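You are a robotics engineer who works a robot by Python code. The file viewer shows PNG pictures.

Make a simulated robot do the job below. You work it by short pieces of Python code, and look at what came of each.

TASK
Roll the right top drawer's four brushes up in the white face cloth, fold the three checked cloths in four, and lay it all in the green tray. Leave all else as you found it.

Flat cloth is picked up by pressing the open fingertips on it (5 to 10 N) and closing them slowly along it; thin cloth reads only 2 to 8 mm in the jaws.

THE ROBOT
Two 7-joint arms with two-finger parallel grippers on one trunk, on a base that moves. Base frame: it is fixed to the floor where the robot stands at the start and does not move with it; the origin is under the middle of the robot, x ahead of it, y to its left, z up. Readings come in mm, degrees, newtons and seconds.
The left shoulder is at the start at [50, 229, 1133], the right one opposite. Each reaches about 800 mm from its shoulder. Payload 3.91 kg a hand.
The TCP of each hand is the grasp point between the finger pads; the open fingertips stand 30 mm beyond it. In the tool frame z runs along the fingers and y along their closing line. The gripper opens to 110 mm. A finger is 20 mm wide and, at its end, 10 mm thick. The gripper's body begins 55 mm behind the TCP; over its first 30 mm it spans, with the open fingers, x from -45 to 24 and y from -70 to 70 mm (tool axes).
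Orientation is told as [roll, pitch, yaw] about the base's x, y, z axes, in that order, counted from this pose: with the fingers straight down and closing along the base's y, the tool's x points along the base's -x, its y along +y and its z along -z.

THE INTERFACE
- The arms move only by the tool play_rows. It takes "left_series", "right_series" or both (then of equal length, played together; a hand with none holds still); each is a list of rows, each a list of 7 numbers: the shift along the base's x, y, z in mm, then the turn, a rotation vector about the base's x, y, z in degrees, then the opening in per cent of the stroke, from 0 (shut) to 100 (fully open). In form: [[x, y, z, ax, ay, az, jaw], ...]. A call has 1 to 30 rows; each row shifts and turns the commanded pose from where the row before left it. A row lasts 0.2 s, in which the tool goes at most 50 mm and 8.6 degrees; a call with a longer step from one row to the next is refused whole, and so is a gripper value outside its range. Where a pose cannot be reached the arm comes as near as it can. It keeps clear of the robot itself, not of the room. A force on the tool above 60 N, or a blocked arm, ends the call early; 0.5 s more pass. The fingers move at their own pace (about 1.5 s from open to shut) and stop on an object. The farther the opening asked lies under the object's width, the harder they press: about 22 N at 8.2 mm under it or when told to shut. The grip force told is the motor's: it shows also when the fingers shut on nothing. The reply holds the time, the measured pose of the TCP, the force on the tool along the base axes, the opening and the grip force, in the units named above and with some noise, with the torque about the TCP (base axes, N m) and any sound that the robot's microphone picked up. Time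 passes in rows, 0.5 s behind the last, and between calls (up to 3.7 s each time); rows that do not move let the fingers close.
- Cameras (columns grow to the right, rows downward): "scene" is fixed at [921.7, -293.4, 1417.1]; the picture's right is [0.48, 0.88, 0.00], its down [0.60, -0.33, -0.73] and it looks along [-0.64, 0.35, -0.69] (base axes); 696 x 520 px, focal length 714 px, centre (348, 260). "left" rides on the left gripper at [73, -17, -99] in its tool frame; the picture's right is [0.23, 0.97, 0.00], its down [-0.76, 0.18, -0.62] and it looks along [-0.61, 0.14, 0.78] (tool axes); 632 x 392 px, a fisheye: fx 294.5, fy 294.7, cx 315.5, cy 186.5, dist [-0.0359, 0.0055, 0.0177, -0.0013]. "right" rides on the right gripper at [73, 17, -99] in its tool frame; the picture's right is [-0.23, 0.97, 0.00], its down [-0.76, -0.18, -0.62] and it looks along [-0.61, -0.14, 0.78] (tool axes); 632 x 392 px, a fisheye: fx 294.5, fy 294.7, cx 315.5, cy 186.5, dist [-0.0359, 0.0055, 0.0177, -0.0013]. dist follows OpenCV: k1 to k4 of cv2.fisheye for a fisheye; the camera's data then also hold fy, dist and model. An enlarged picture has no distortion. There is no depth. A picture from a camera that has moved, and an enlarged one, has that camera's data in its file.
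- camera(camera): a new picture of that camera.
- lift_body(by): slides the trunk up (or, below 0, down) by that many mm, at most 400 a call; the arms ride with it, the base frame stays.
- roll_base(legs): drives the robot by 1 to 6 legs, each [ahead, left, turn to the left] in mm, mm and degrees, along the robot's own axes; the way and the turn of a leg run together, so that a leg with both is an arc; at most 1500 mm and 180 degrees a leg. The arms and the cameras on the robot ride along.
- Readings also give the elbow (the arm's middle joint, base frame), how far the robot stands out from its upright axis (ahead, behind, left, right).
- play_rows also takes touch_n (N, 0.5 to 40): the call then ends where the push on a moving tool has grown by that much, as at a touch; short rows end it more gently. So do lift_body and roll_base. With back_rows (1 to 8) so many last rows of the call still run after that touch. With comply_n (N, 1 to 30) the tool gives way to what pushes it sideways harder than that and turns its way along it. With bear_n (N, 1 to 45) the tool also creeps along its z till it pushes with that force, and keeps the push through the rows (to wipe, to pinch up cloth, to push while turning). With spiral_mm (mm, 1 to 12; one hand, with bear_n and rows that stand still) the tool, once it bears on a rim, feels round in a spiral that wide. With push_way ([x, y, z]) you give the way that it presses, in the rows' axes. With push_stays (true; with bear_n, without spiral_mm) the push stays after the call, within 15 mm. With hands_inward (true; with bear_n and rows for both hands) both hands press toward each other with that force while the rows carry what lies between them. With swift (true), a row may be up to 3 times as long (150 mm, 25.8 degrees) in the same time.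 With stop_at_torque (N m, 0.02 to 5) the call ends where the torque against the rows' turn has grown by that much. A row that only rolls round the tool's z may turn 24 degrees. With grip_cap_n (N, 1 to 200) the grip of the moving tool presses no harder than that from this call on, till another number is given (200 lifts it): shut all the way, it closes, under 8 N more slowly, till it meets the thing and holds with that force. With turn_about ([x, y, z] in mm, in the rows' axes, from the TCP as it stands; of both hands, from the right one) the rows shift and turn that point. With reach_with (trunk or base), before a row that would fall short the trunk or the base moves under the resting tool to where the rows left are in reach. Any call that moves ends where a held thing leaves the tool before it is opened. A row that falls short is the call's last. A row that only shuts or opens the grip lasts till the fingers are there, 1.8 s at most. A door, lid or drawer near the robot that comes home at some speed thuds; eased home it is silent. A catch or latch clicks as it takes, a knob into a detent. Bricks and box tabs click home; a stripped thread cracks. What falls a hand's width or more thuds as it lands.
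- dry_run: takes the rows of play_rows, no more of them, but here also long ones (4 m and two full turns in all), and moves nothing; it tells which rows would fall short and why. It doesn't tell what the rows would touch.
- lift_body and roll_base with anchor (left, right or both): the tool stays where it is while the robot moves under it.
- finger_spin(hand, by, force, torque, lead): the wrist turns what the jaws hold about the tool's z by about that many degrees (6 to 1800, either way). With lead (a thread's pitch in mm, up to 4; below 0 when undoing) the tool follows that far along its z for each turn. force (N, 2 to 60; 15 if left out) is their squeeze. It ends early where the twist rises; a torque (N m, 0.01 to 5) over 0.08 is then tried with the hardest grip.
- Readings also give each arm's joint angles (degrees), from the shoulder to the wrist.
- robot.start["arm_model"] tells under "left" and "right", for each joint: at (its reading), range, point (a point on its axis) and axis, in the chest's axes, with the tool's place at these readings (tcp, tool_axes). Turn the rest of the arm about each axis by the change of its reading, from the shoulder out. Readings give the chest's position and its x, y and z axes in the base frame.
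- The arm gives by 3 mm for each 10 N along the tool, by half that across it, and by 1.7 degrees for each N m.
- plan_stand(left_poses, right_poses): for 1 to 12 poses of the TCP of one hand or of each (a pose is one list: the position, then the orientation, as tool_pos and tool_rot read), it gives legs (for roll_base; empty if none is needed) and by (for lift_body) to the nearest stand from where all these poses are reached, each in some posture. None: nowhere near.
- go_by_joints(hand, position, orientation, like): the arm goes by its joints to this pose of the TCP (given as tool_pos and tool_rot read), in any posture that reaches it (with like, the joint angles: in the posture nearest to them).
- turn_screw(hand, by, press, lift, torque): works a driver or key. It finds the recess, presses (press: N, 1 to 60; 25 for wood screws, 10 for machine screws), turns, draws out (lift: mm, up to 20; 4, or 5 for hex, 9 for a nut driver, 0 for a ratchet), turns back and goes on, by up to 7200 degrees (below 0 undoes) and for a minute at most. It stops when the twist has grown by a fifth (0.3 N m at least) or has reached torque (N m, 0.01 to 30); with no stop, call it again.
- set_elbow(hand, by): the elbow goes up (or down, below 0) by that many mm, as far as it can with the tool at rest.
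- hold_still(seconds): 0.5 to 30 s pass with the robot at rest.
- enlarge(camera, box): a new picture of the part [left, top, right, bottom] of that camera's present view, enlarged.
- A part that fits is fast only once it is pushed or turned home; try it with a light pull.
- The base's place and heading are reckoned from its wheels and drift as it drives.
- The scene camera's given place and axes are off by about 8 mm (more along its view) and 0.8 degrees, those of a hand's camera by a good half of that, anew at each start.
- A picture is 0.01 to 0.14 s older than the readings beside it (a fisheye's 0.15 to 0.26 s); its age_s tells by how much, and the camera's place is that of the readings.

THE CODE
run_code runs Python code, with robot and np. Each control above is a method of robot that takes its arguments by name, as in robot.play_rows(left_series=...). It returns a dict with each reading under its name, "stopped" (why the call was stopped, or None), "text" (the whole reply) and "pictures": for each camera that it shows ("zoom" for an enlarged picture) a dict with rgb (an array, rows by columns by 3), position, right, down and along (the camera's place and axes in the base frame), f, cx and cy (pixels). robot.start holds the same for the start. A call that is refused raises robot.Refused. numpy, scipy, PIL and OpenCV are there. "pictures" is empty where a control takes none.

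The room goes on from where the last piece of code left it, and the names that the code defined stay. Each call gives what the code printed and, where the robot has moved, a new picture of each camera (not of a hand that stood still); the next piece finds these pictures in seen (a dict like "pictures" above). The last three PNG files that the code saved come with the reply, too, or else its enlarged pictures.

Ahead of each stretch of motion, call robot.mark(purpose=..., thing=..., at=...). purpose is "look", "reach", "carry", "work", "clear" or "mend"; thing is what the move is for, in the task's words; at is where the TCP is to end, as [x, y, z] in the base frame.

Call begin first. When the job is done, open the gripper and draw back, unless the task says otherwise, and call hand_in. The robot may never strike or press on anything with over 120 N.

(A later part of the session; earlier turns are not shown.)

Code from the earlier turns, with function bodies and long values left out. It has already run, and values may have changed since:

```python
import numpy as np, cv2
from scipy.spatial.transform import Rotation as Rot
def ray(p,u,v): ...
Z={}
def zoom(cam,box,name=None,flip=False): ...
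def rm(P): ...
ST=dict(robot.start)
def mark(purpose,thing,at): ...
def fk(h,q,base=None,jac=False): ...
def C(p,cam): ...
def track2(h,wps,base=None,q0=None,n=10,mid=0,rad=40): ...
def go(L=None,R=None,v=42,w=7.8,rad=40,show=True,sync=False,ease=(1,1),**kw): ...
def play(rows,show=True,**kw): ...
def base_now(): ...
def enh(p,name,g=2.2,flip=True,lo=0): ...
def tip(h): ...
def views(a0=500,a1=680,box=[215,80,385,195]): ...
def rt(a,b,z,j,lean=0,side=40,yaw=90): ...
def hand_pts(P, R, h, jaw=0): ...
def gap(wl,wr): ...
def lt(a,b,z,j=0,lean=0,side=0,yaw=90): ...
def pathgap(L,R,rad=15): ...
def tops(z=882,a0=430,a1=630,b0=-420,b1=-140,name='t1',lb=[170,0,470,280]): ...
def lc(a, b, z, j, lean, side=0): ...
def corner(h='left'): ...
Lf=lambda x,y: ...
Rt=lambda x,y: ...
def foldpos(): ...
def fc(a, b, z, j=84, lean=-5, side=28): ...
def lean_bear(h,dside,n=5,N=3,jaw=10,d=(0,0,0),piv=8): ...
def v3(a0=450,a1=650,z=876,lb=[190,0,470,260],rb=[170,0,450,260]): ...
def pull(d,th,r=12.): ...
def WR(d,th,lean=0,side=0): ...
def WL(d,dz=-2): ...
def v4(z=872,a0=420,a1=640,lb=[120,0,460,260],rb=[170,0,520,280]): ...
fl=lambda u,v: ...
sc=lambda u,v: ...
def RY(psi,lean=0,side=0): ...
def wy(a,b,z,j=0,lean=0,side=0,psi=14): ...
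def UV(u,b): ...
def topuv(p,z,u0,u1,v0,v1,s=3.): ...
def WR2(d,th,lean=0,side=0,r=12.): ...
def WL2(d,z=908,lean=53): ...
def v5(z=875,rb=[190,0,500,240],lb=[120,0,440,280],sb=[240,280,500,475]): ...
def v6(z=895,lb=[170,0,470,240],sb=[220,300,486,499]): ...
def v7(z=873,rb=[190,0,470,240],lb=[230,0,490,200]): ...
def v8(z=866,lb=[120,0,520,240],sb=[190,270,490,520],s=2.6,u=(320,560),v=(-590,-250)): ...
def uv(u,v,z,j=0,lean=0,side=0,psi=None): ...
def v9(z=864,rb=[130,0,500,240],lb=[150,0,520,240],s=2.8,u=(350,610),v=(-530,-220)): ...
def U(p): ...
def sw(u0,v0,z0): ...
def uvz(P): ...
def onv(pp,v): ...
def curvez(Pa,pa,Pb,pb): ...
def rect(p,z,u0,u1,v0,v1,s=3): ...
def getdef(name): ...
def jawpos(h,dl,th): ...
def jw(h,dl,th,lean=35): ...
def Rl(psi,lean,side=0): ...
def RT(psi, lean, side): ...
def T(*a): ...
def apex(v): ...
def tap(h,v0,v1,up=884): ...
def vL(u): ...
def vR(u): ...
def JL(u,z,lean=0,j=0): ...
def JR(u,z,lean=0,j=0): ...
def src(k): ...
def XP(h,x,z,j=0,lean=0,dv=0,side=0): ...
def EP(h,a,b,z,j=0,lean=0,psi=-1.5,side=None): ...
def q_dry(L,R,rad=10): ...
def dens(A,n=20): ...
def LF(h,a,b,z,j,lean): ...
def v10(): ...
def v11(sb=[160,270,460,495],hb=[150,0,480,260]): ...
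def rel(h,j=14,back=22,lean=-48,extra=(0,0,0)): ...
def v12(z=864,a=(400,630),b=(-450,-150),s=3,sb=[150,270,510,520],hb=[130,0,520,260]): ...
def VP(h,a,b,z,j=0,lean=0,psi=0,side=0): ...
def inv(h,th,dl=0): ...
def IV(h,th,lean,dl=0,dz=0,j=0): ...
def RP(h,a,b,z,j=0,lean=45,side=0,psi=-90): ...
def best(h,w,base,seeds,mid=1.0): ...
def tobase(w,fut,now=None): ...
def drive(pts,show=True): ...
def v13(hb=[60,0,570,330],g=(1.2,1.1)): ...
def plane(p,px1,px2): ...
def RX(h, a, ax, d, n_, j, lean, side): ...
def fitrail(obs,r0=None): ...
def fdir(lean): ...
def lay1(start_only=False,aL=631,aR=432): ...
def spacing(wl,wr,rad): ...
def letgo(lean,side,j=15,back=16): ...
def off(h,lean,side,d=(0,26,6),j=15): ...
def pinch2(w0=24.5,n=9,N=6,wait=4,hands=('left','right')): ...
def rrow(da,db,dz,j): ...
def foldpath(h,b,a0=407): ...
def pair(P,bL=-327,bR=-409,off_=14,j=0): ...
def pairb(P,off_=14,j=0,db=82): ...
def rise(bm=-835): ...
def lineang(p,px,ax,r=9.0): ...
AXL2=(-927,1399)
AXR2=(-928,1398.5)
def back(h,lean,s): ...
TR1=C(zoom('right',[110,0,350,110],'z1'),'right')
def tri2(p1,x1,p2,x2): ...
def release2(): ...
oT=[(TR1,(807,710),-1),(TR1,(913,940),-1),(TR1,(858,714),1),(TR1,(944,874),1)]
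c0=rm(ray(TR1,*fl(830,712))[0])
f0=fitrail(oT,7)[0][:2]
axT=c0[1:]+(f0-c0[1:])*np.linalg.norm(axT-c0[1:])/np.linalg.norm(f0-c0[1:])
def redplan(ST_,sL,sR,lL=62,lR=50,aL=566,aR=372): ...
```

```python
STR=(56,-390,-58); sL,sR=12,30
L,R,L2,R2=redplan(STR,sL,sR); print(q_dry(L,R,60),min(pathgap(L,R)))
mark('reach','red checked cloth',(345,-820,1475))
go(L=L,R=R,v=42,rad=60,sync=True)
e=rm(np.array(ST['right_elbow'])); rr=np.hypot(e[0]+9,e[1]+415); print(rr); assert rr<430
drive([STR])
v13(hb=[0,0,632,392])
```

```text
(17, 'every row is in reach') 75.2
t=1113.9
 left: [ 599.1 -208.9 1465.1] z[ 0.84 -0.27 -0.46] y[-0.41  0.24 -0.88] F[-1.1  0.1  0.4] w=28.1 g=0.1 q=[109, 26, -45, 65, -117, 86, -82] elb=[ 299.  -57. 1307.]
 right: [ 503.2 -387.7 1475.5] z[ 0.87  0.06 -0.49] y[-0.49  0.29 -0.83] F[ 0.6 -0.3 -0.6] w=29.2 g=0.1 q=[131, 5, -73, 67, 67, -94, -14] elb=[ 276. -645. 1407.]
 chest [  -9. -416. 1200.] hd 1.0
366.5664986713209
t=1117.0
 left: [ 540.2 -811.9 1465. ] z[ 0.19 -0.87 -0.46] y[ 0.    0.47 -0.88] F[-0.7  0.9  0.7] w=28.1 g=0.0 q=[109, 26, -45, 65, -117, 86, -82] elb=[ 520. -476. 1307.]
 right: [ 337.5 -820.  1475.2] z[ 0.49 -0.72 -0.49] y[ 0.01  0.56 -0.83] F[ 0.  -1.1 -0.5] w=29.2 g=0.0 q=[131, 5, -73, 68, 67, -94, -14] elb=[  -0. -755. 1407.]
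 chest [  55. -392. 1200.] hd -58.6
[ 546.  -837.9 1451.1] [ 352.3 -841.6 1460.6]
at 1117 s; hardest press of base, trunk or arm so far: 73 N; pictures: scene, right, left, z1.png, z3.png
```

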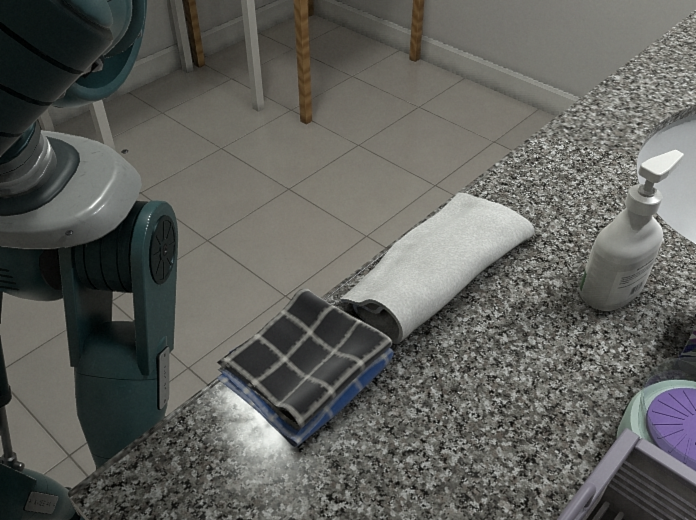

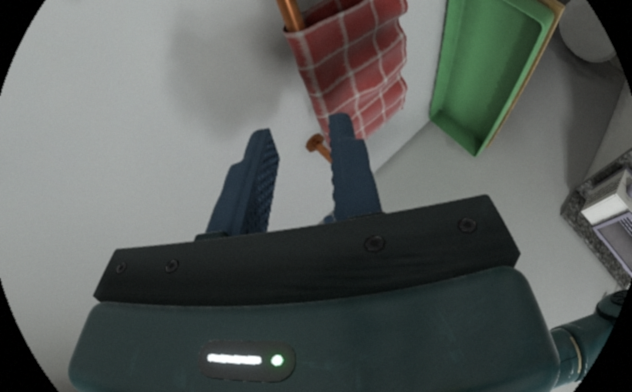

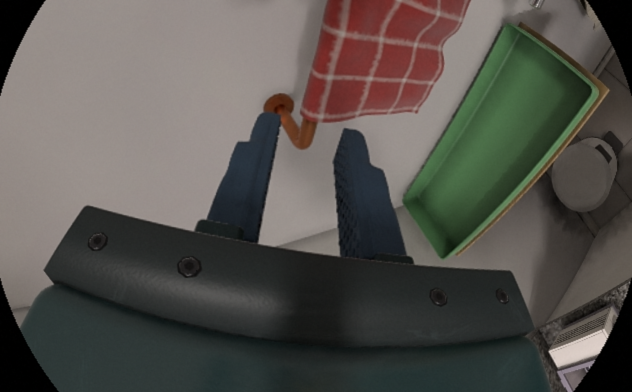

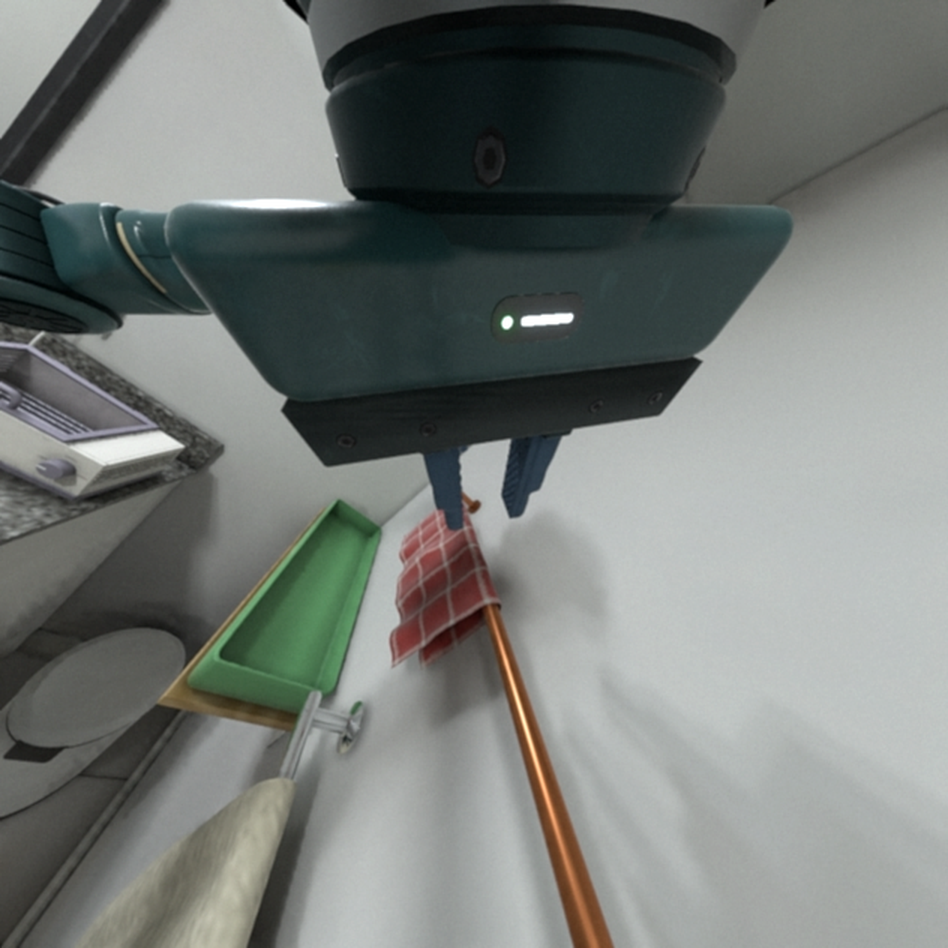

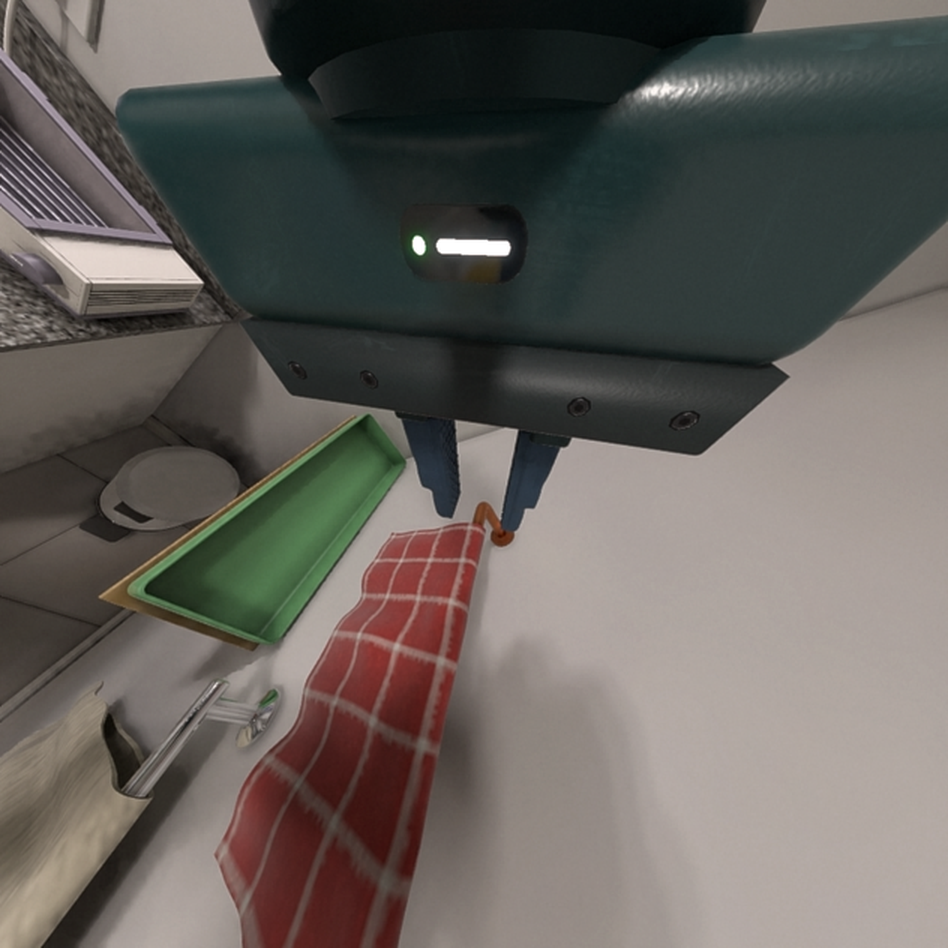

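```python
TR2=C(zoom('right',[410,0,590,180],'z2'),'right'); TL2=C(zoom('left',[385,10,632,270],'z4'),'left')
pr=C(zoom('right',[250,0,370,120],'z1'),'right'); pl=C(zoom('left',[255,30,385,160],'z3'),'left')
enh(Z['z4'],'z4',1.3,True); enh(Z['z1'],'z1',1.3,True); enh(Z['z3'],'z3',1.3,True)
```

```text
at 1117 s; hardest press of base, trunk or arm so far: 73 N; pictures: z4.png, z1.png, z3.png
```

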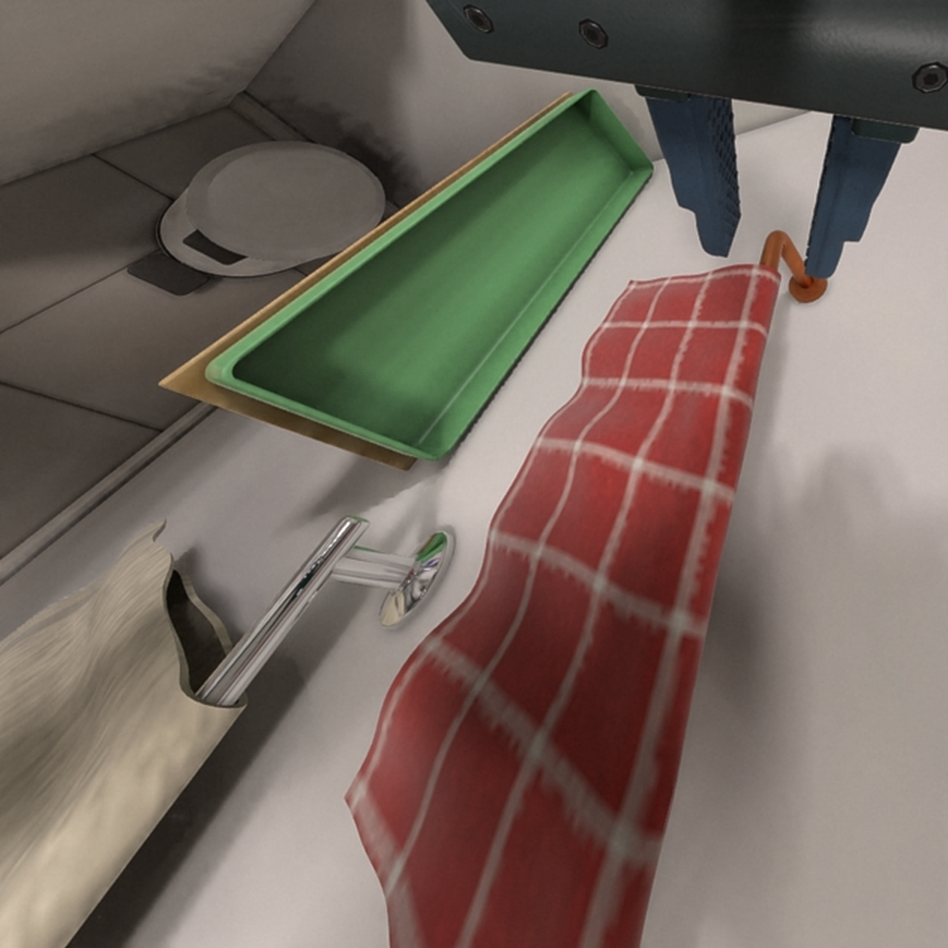

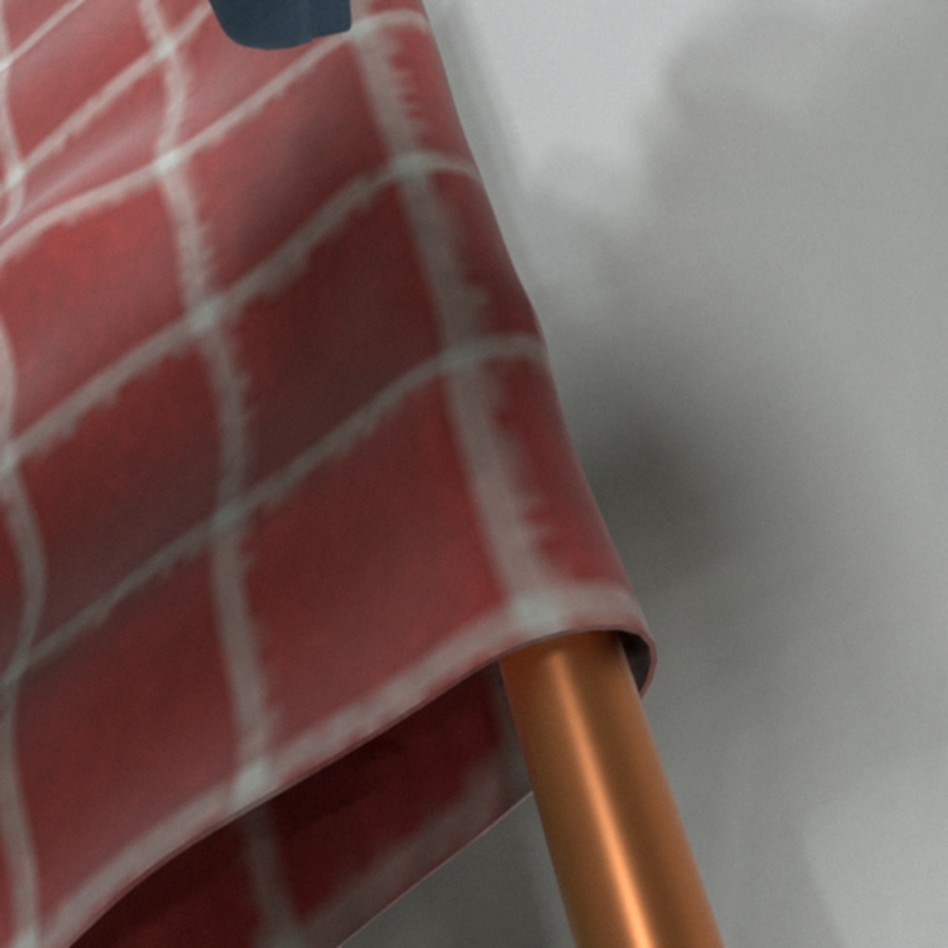

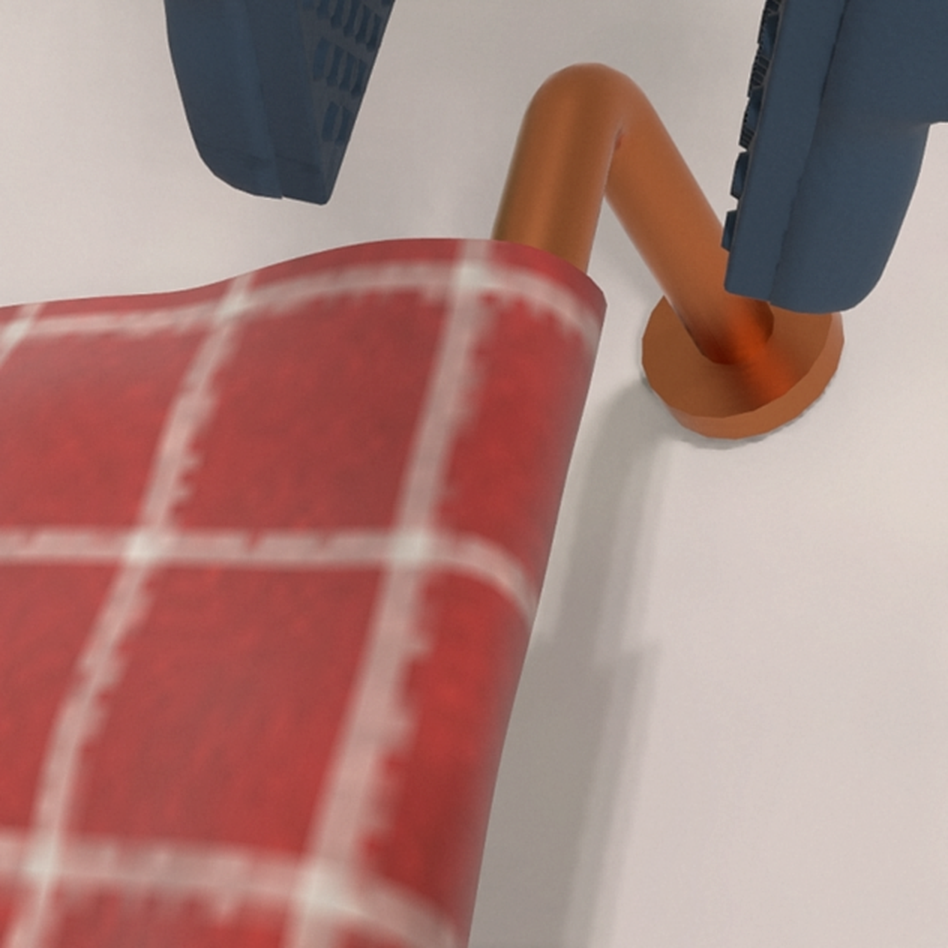

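```python
oL=[(pl,(492,236),-1),(pl,(514,150),-1),(pl,(587,268),1),(pl,(603,195),1)]
oR=[(pr,(499,663),-1),(pr,(576,944),-1),(pr,(618,634),1),(pr,(722,944),1)]
print(fitrail(oL,7),fitrail(oR,7),fitrail(oL+oR,7))
axl=fitrail(oL,7)[0][:2]; axr=fitrail(oR,7)[0][:2]
for px in[(477,243),(470,278),(445,410),(415,550),(322,895)]: print('L',lineang(pl,px,axl))
for px in[(545,632),(538,610),(500,490),(465,358),(415,165)]: print('R',lineang(pr,px,axr))
print(lineang(pl,(530,246),axl),lineang(pr,(580,630),axr))
```

```text
(array([-923.4, 1394.9,    7.5]), array([ 0.2, -0.2,  0.1, -0.1])) (array([-933.8, 1397.5,    7.5]), array([-0.2,  0.3, -0.1,  0.1])) (array([-887. , 1420.6,    7.5]), array([ 0.6,  0.3, -2.5, -2.6,  2.7,  3.1, -0.9, -0.8]))
L (array([ 607.2, -916.1, 1389.6]), 126)
L (array([ 600.7, -915.5, 1390.6]), 119)
L (array([ 579.3, -914.6, 1393.2]), 101)
L (array([ 560.2, -914.4, 1394.6]), 92)
L (array([ 522.4, -914.4, 1395. ]), 89)
R (array([ 363.9, -925.4, 1400.7]), 69)
R (array([ 366.7, -925.3, 1400.6]), 70)
R (array([ 383.6, -925.2, 1400.2]), 73)
R (array([ 405. , -925.3, 1400.5]), 71)
R (array([ 444.2, -925.6, 1401.2]), 66)
(array([ 604.8, -915.3, 1398.8]), 64) (array([ 363. , -927.4, 1403.9]), 45)
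at 1117 s; hardest press of base, trunk or arm so far: 73 N; pictures: none, as the robot has not moved
```

```python
AXL3=(-920,1397); AXR3=(-929,1399); aL,aR=579,383
for lL,lR in((82,62),(76,60),(70,58)):
    L=[RX('left',aL-8,AXL3,-65,0,30,lL-6,sL),RX('left',aL,AXL3,-28,0,30,lL,sL)]
    R=[RX('right',aR-10,AXR3,-65,0,30,lR,sR),RX('right',aR,AXR3,-28,0,30,lR,sR)]
    L2=L+[RX('left',aL,AXL3,4,0,30,lL,sL),RX('left',aL,AXL3,-30,0,30,lL,sL),RP('left',aL,-850,1440,0,55,sL)]; R2=R+[RX('right',aR,AXR3,4,0,30,lR,sR),RX('right',aR,AXR3,-30,0,30,lR,sR),RP('right',aR,-858,1440,0,50,sR)]
    d=q_dry(L2,R2,3); print(lL,lR,round(min(pathgap(L2,R2))),d)
    if 'every row' in d[1]: break
else: raise RuntimeError
go(L=L,R=R,v=18,rad=20,sync=True)
pr=C(zoom('right',[210,10,390,190],'z1'),'right'); pl=C(zoom('left',[220,20,400,200],'z3'),'left')
enh(Z['z1'],'z1',1.3,True); enh(Z['z3'],'z3',1.3,True)
```

```text
82 62 76 (10, 'every row is in reach')
t=1119.0
 left: [ 572.1 -863.1 1405.7] z[ 0.21 -0.97 -0.14] y[ 0.    0.14 -0.99] F[-0.7  1.3  0.9] w=28.1 g=0.0 q=[90, 32, -42, 77, -128, 57, -75] elb=[ 546. -469. 1217.]
 right: [ 367.6 -881.4 1424.1] z[ 0.5  -0.76 -0.41] y[-0.    0.47 -0.88] F[ 0.1 -1.  -0.5] w=29.2 g=0.1 q=[123, 7, -78, 70, 58, -84, -15] elb=[   6. -783. 1372.]
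 chest [  55. -392. 1200.] hd -58.6
at 1119 s; hardest press of base, trunk or arm so far: 73 N; pictures: scene, right, left, z1.png, z3.png
```

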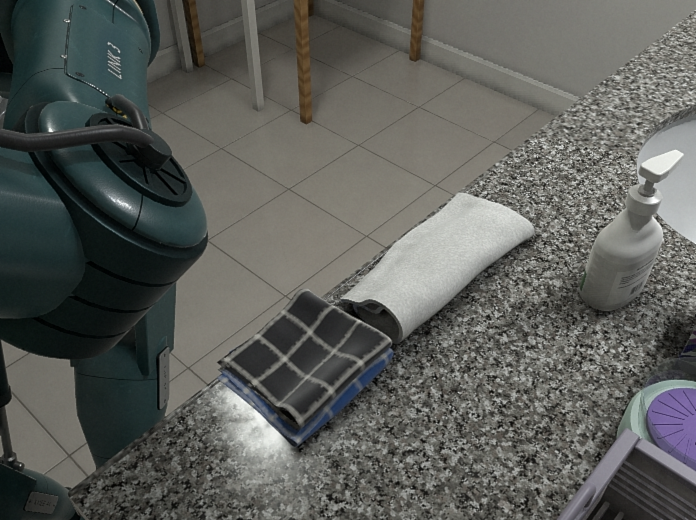

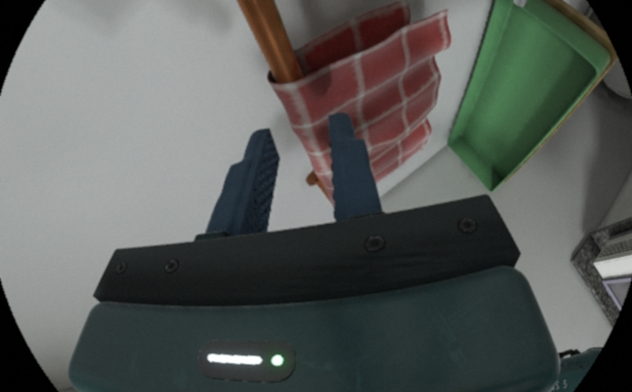

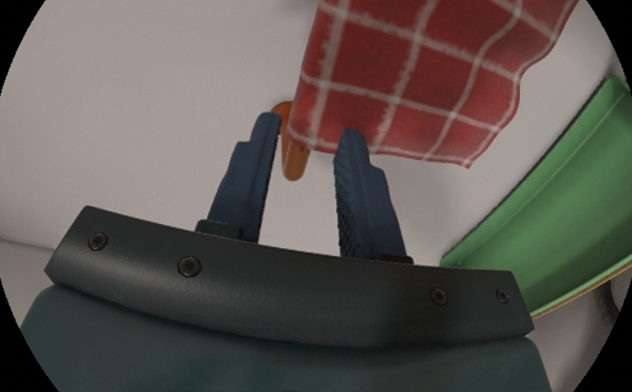

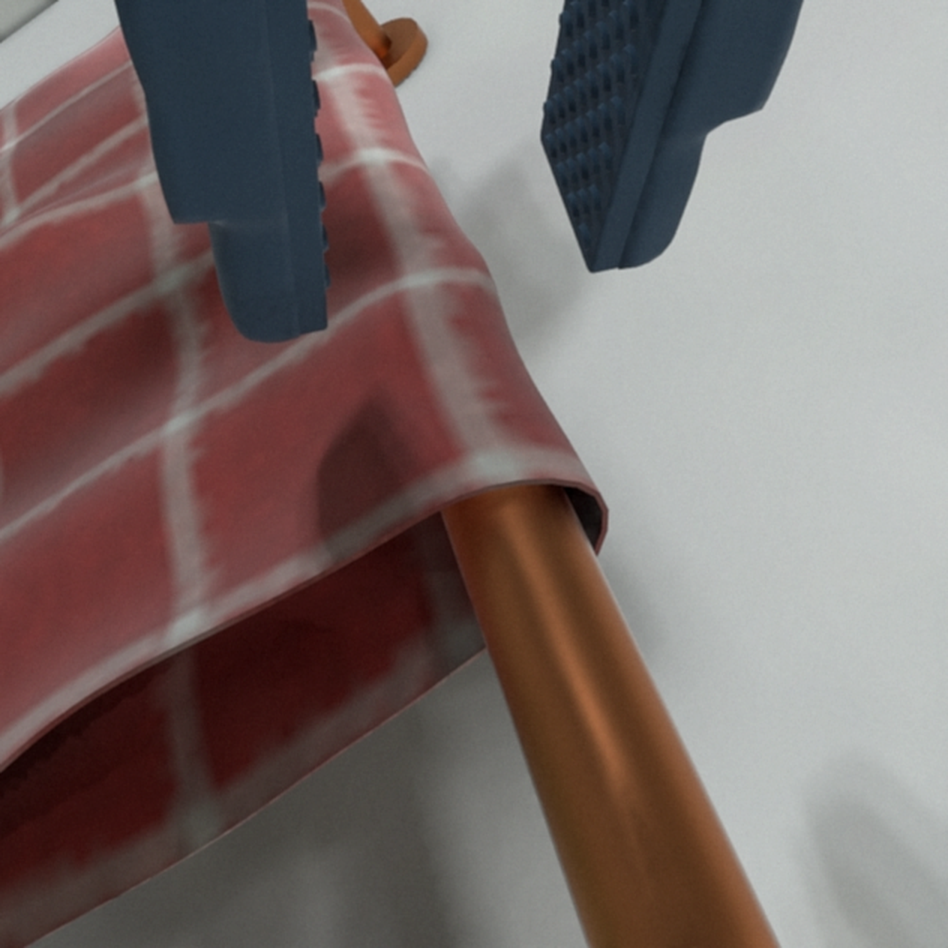

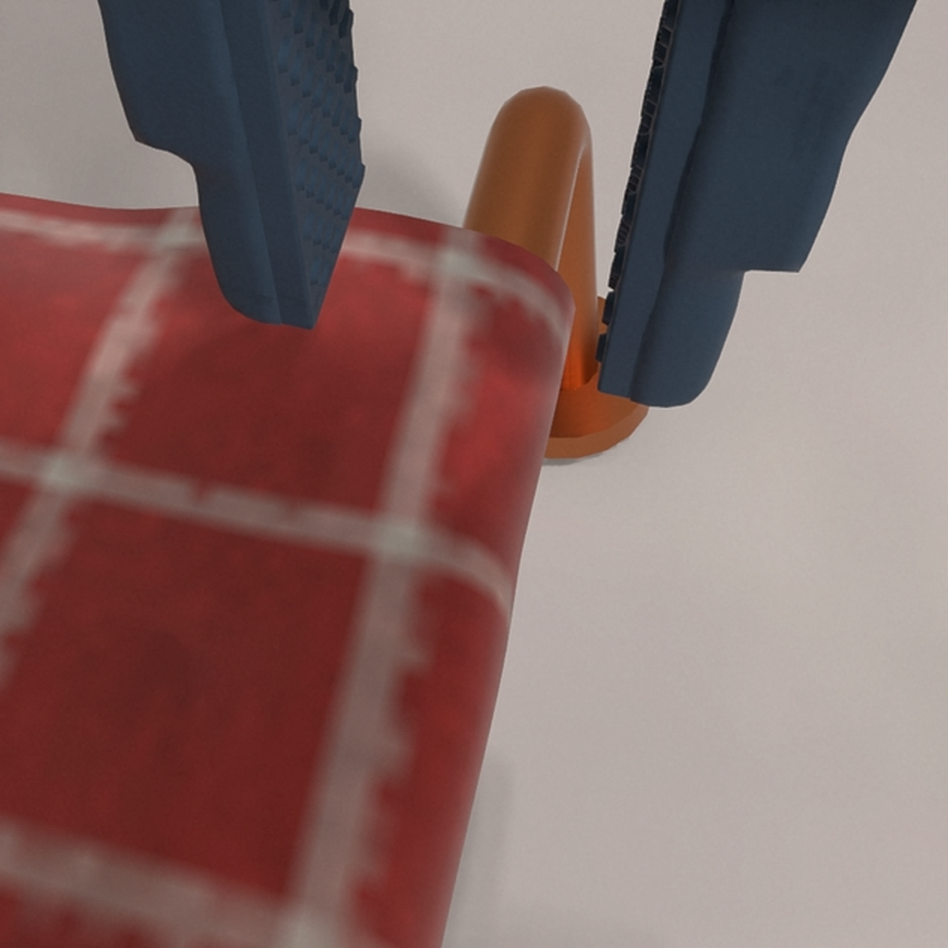

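```python
oL2=[(pl,(463,226),-1),(pl,(482,160),-1),(pl,(556,268),1),(pl,(572,195),1)]
oR2=[(pr,(442,514),-1),(pr,(587,944),-1),(pr,(562,489),1),(pr,(778,944),1)]
print(fitrail(oL2,7),fitrail(oL+oL2,7)); print(fitrail(oR2,7),fitrail(oR+oR2,7))
axl=fitrail(oL+oL2,7)[0][:2]; axr=fitrail(oR+oR2,7)[0][:2]
for px in[(462,232),(458,265),(428,400),(400,540)]: print('L',lineang(pl,px,axl))
for px in[(503,485),(465,390),(425,278),(372,157)]: print('R',lineang(pr,px,axr))
```

```text
(array([-921.1, 1397.6,    7.5]), array([ 0. , -0. , -0.1,  0.1])) (array([-918.7, 1398.1,    7.5]), array([ 0.3, -0. , -0.2, -0.3,  0.2,  0.1, -0.2, -0. ]))
(array([-929.3, 1400.4,    7.5]), array([-0.3,  0.3, -0.3,  0.3])) (array([-927.7, 1400.8,    7.5]), array([-0.1,  0.4, -0.4, -0.2, -0.1,  0.5, -0.4,  0.3]))
L (array([ 603.5, -911.1, 1393.2]), 123)
L (array([ 597.2, -910.6, 1394.1]), 117)
L (array([ 575.8, -910.2, 1395.2]), 109)
L (array([ 557.8, -909.9, 1396.4]), 101)
R (array([ 358.6, -919.2, 1403.8]), 71)
R (array([ 374.9, -919.2, 1403.7]), 71)
R (array([ 399.3, -919.4, 1404.2]), 68)
R (array([ 436.2, -919.1, 1403.6]), 72)
at 1119 s; hardest press of base, trunk or arm so far: 73 N; pictures: none, as the robot has not moved
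```

```python
AXL3=(-919.5,1398); AXR3=(-928,1400.7); aL,aR=581,382; lL=86
mark('reach','red checked cloth',(367,-909,1411))
go(L=[RX('left',aL,AXL3,4,0,28,lL,sL)],R=[RX('right',aR,AXR3,3,0,28,lR,sR)],v=6,sync=True,touch_n=4)
rows={h+'_series':[[0,0,0,0,0,0,0]]*6 for h in('left','right')}
mark('work','red checked cloth',(367,-909,1411))
play(rows,grip_cap_n=6,comply_n=1.5)
pr=C(zoom('right',[210,20,390,200],'z1'),'right'); pl=C(zoom('left',[220,40,400,220],'z3'),'left')
enh(Z['z1'],'z1',1.5,True); enh(Z['z3'],'z3',1.5,True); print(tip('left'),tip('right'))
```

```text
t=1121.1
 left: [ 574.8 -894.2 1398.8] z[ 0.21 -0.98 -0.07] y[ 0.    0.07 -1.  ] F[-0.6  1.2  1.3] w=28.1 g=0.0 q=[89, 28, -43, 72, -131, 50, -75] elb=[ 536. -486. 1211.]
 right: [ 367.2 -907.4 1411.7] z[ 0.5  -0.77 -0.4 ] y[ 0.    0.47 -0.88] F[ 0.1 -1.2 -0.2] w=29.2 g=0.0 q=[121, 8, -79, 69, 56, -81, -16] elb=[   2. -793. 1361.]
 chest [  55. -392. 1200.] hd -58.6
t=1123.5
 left: [ 575.3 -894.1 1400.1] z[ 0.2  -0.98 -0.07] y[-0.    0.07 -1.  ] F[-0.5  0.7  1.7] w=16.2 g=5.2 q=[89, 28, -43, 72, -131, 50, -75] elb=[ 536. -486. 1211.]
 right: [ 367.2 -907.1 1411.5] z[ 0.5  -0.77 -0.4 ] y[ 0.    0.47 -0.88] F[ 0.2 -0.5 -0.3] w=16.8 g=4.9 q=[121, 8, -79, 69, 56, -81, -16] elb=[   2. -793. 1361.]
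 chest [  55. -392. 1200.] hd -58.6
[ 581.4 -923.4 1398.1] [ 382.1 -930.2 1399.4]
at 1124 s; hardest press of base, trunk or arm so far: 73 N; pictures: scene, right, left, z1.png, z3.png
```

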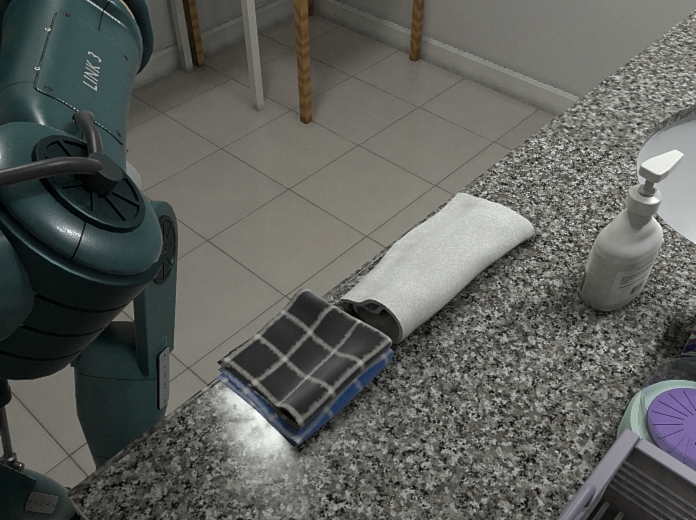

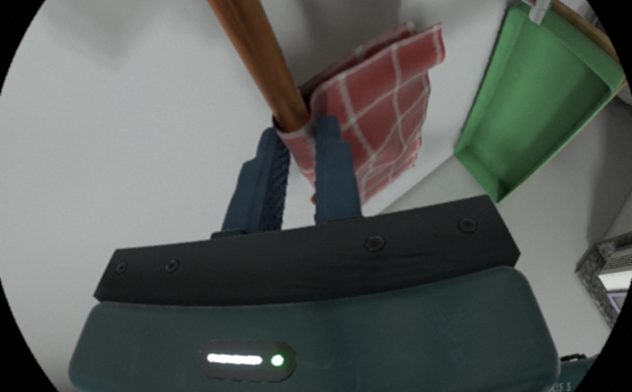

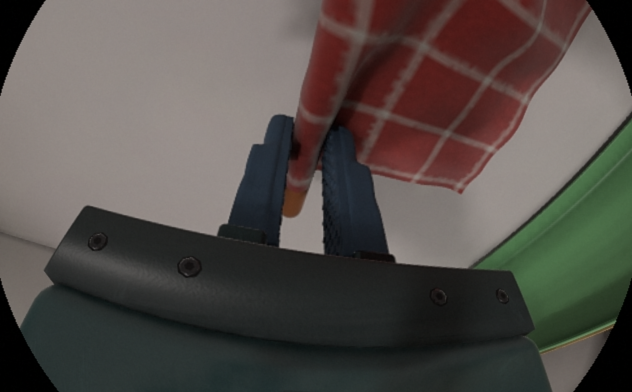

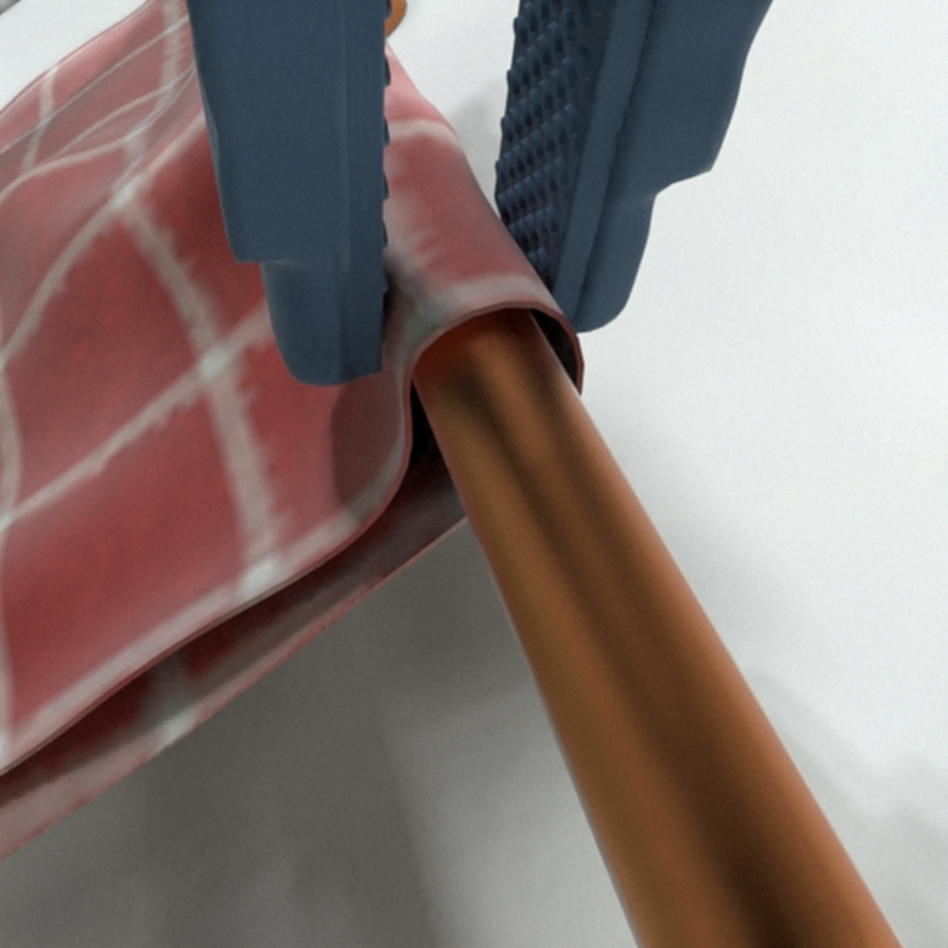

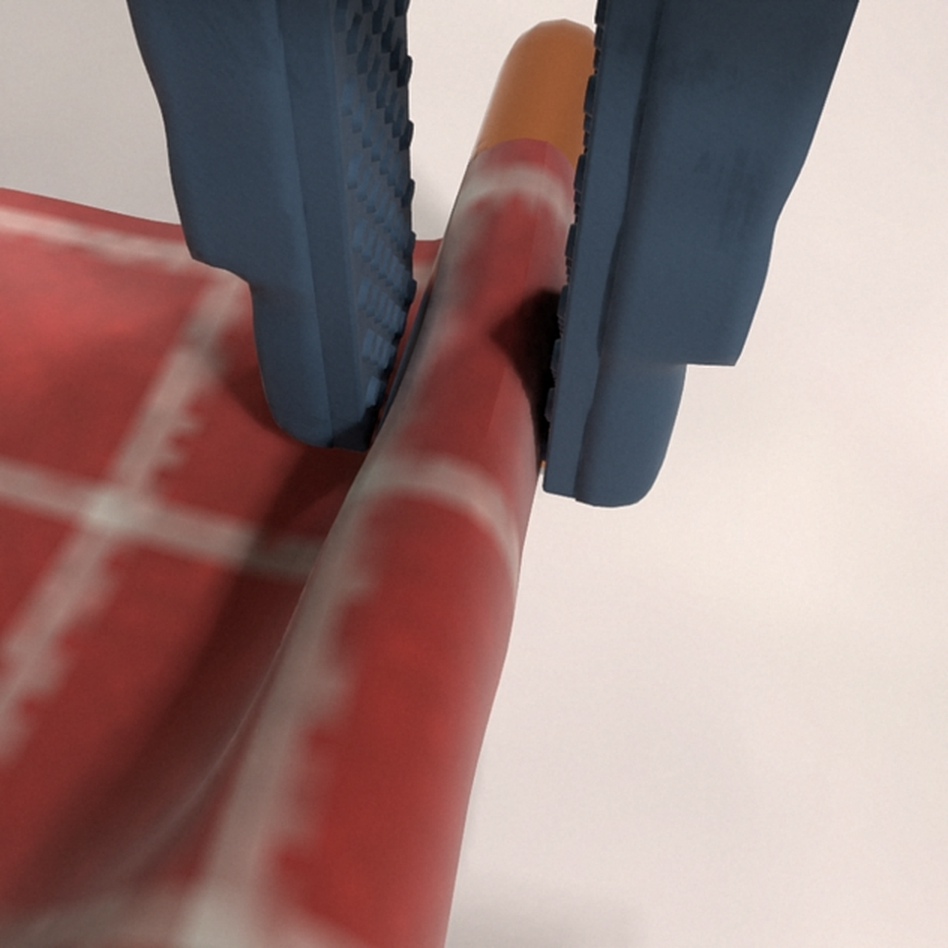

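```python
oL3=[(pl,(474,152),-1),(pl,(497,80),-1)]
axl=np.array([-919.5,1398.3]); axr=np.array([-927.7,1400.7])
for px in[(478,180),(452,270),(415,370),(365,490),(300,680),(215,930)]: print('L r3',lineang(pl,px,axl,8.5))
for px in[(548,148),(497,378)]: print('L ridge',lineang(pl,px,axl,8.5))
for px in[(430,322),(405,270),(392,230)]: print('R r3',lineang(pr,px,axr,8.5))
enh(zoom('left',[275,95,345,205],'z3'),'z3',2.0,True);
```

```text
L r3 (array([ 601.1, -912.1, 1394.1]), 120)
L r3 (array([ 586.4, -911.9, 1394.5]), 117)
L r3 (array([ 572.7, -912.1, 1394. ]), 120)
L r3 (array([ 559. , -912.9, 1393. ]), 129)
L r3 (array([ 540.9, -912.9, 1392.9]), 130)
L r3 (array([ 522.7, -913. , 1392.8]), 130)
L ridge (array([ 607.3, -911.4, 1400.8]), 73)
L ridge (array([ 572.9, -911.7, 1401.8]), 66)
R r3 (array([ 361.2, -919.3, 1399.2]), 100)
R r3 (array([ 371.9, -919.4, 1398.9]), 102)
R r3 (array([ 380.3, -919.3, 1399.3]), 99)
at 1124 s; hardest press of base, trunk or arm so far: 73 N; pictures: z3.png
```

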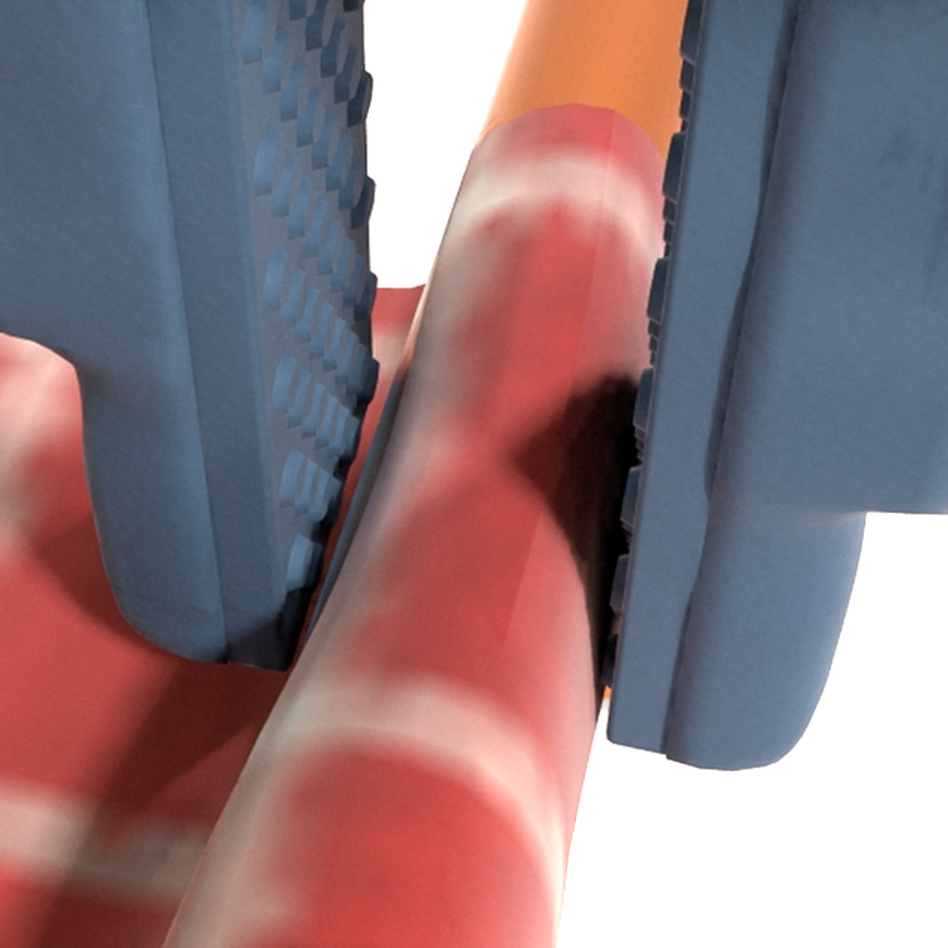

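```python
rows={'left_series':[back('left',lL,1.2)]*14,'right_series':[back('right',lR,1.25)]*14}
play(rows)
pr=C(zoom('right',[210,40,390,220],'z1'),'right'); pl=C(zoom('left',[220,40,400,220],'z3'),'left')
enh(Z['z1'],'z1',1.6,True); enh(Z['z3'],'z3',1.6,True); print(tip('left'),tip('right'))
```

```text
t=1127.2
 left: [ 574.5 -878.  1401.3] z[ 0.21 -0.98 -0.07] y[-0.01  0.07 -1.  ] F[-0.9  1.2  1.1] w=2.4 g=4.6 q=[88, 30, -42, 76, -131, 51, -73] elb=[ 543. -475. 1207.]
 right: [ 365.9 -891.2 1421.7] z[ 0.5  -0.77 -0.4 ] y[ 0.01  0.46 -0.89] F[ 0.1 -0.3  1.9] w=3.1 g=4.5 q=[122, 8, -78, 70, 56, -82, -15] elb=[   3. -788. 1367.]
 chest [  55. -391. 1200.] hd -58.6
[ 580.7 -907.3 1399.3] [ 380.9 -914.3 1409.8]
at 1128 s; hardest press of base, trunk or arm so far: 73 N; pictures: scene, right, left, z1.png, z3.png
```

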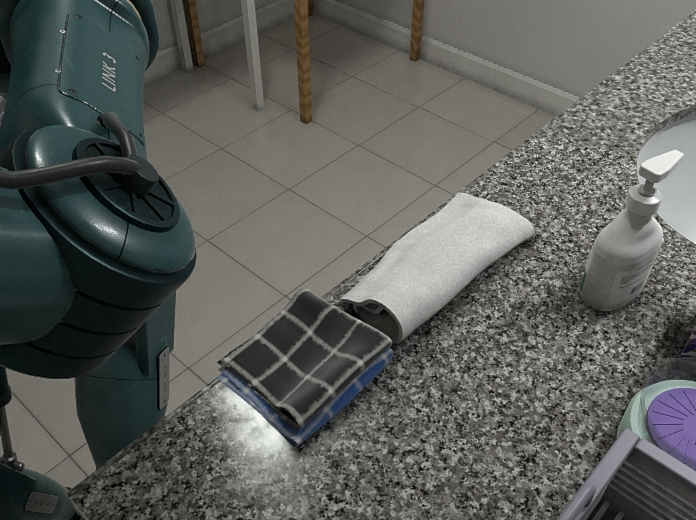

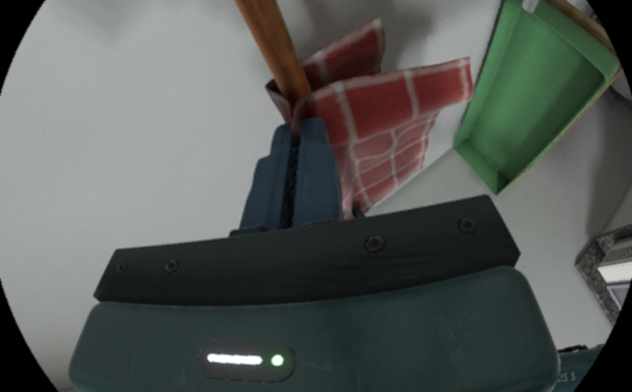

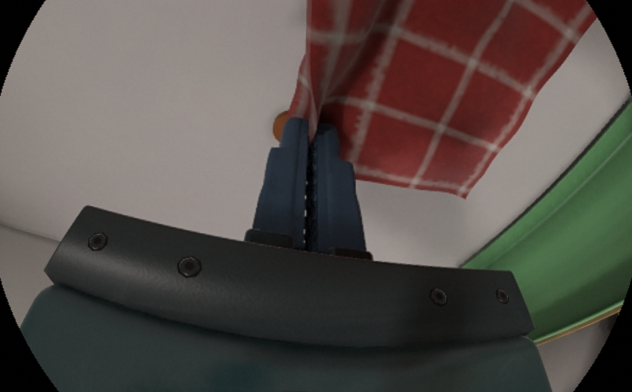

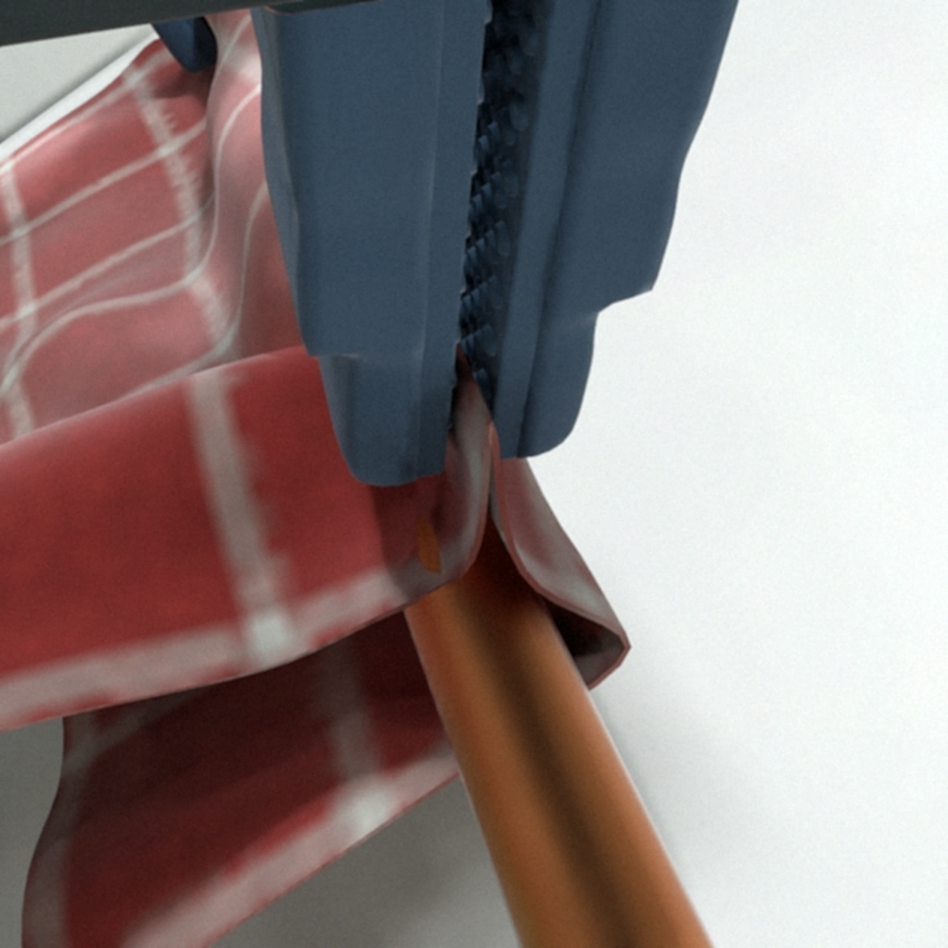

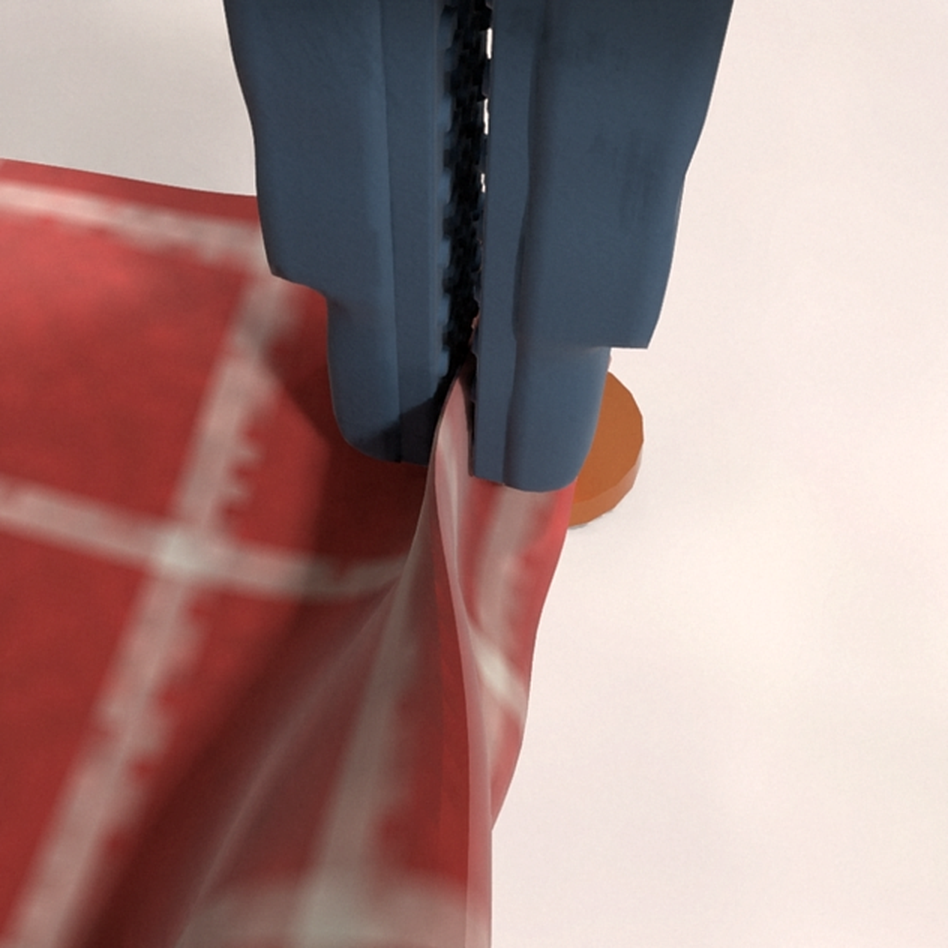

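```python
tl,tr=tip('left'),tip('right')
mark('carry','red checked cloth',(392,-363,892))
L=[RP('left',tl[0],-895,1404,0,84,sL),RP('left',tl[0],-872,1425,0,72,sL),RP('left',tl[0],-845,1438,0,56,sL)]
R=[RP('right',tr[0],-902,1417,0,61,sR),RP('right',tr[0],-880,1432,0,56,sR),RP('right',tr[0],-853,1440,0,48,sR)]
print(q_dry(L,R,10))
go(L=L[:1],R=R[:1],v=3,sync=True,ease=(1,0),show=False)
go(L=L[1:],R=R[1:],v=12,rad=10,sync=True,ease=(0,1))
v13(hb=[120,0,560,260],g=(1.3,1.3))
```

```text
(6, 'every row is in reach')
t=1131.2
 left: [ 574.5 -820.  1454.9] z[ 0.21 -0.81 -0.55] y[-0.    0.56 -0.83] F[-1.1  1.2  0.4] w=2.4 g=4.8 q=[113, 24, -48, 52, -116, 87, -90] elb=[ 508. -482. 1324.]
 right: [ 365.5 -834.3 1457. ] z[ 0.5  -0.64 -0.58] y[ 0.    0.67 -0.74] F[-0.1 -1.1 -0.4] w=2.4 g=7.2 q=[127, 0, -70, 57, 68, -92, -16] elb=[  29. -751. 1393.]
 chest [  55. -392. 1200.] hd -58.6
[ 580.8 -844.3 1438.4] [ 380.5 -853.5 1439.6]
at 1132 s; hardest press of base, trunk or arm so far: 73 N; pictures: scene, right, left, z1.png, z3.png
```

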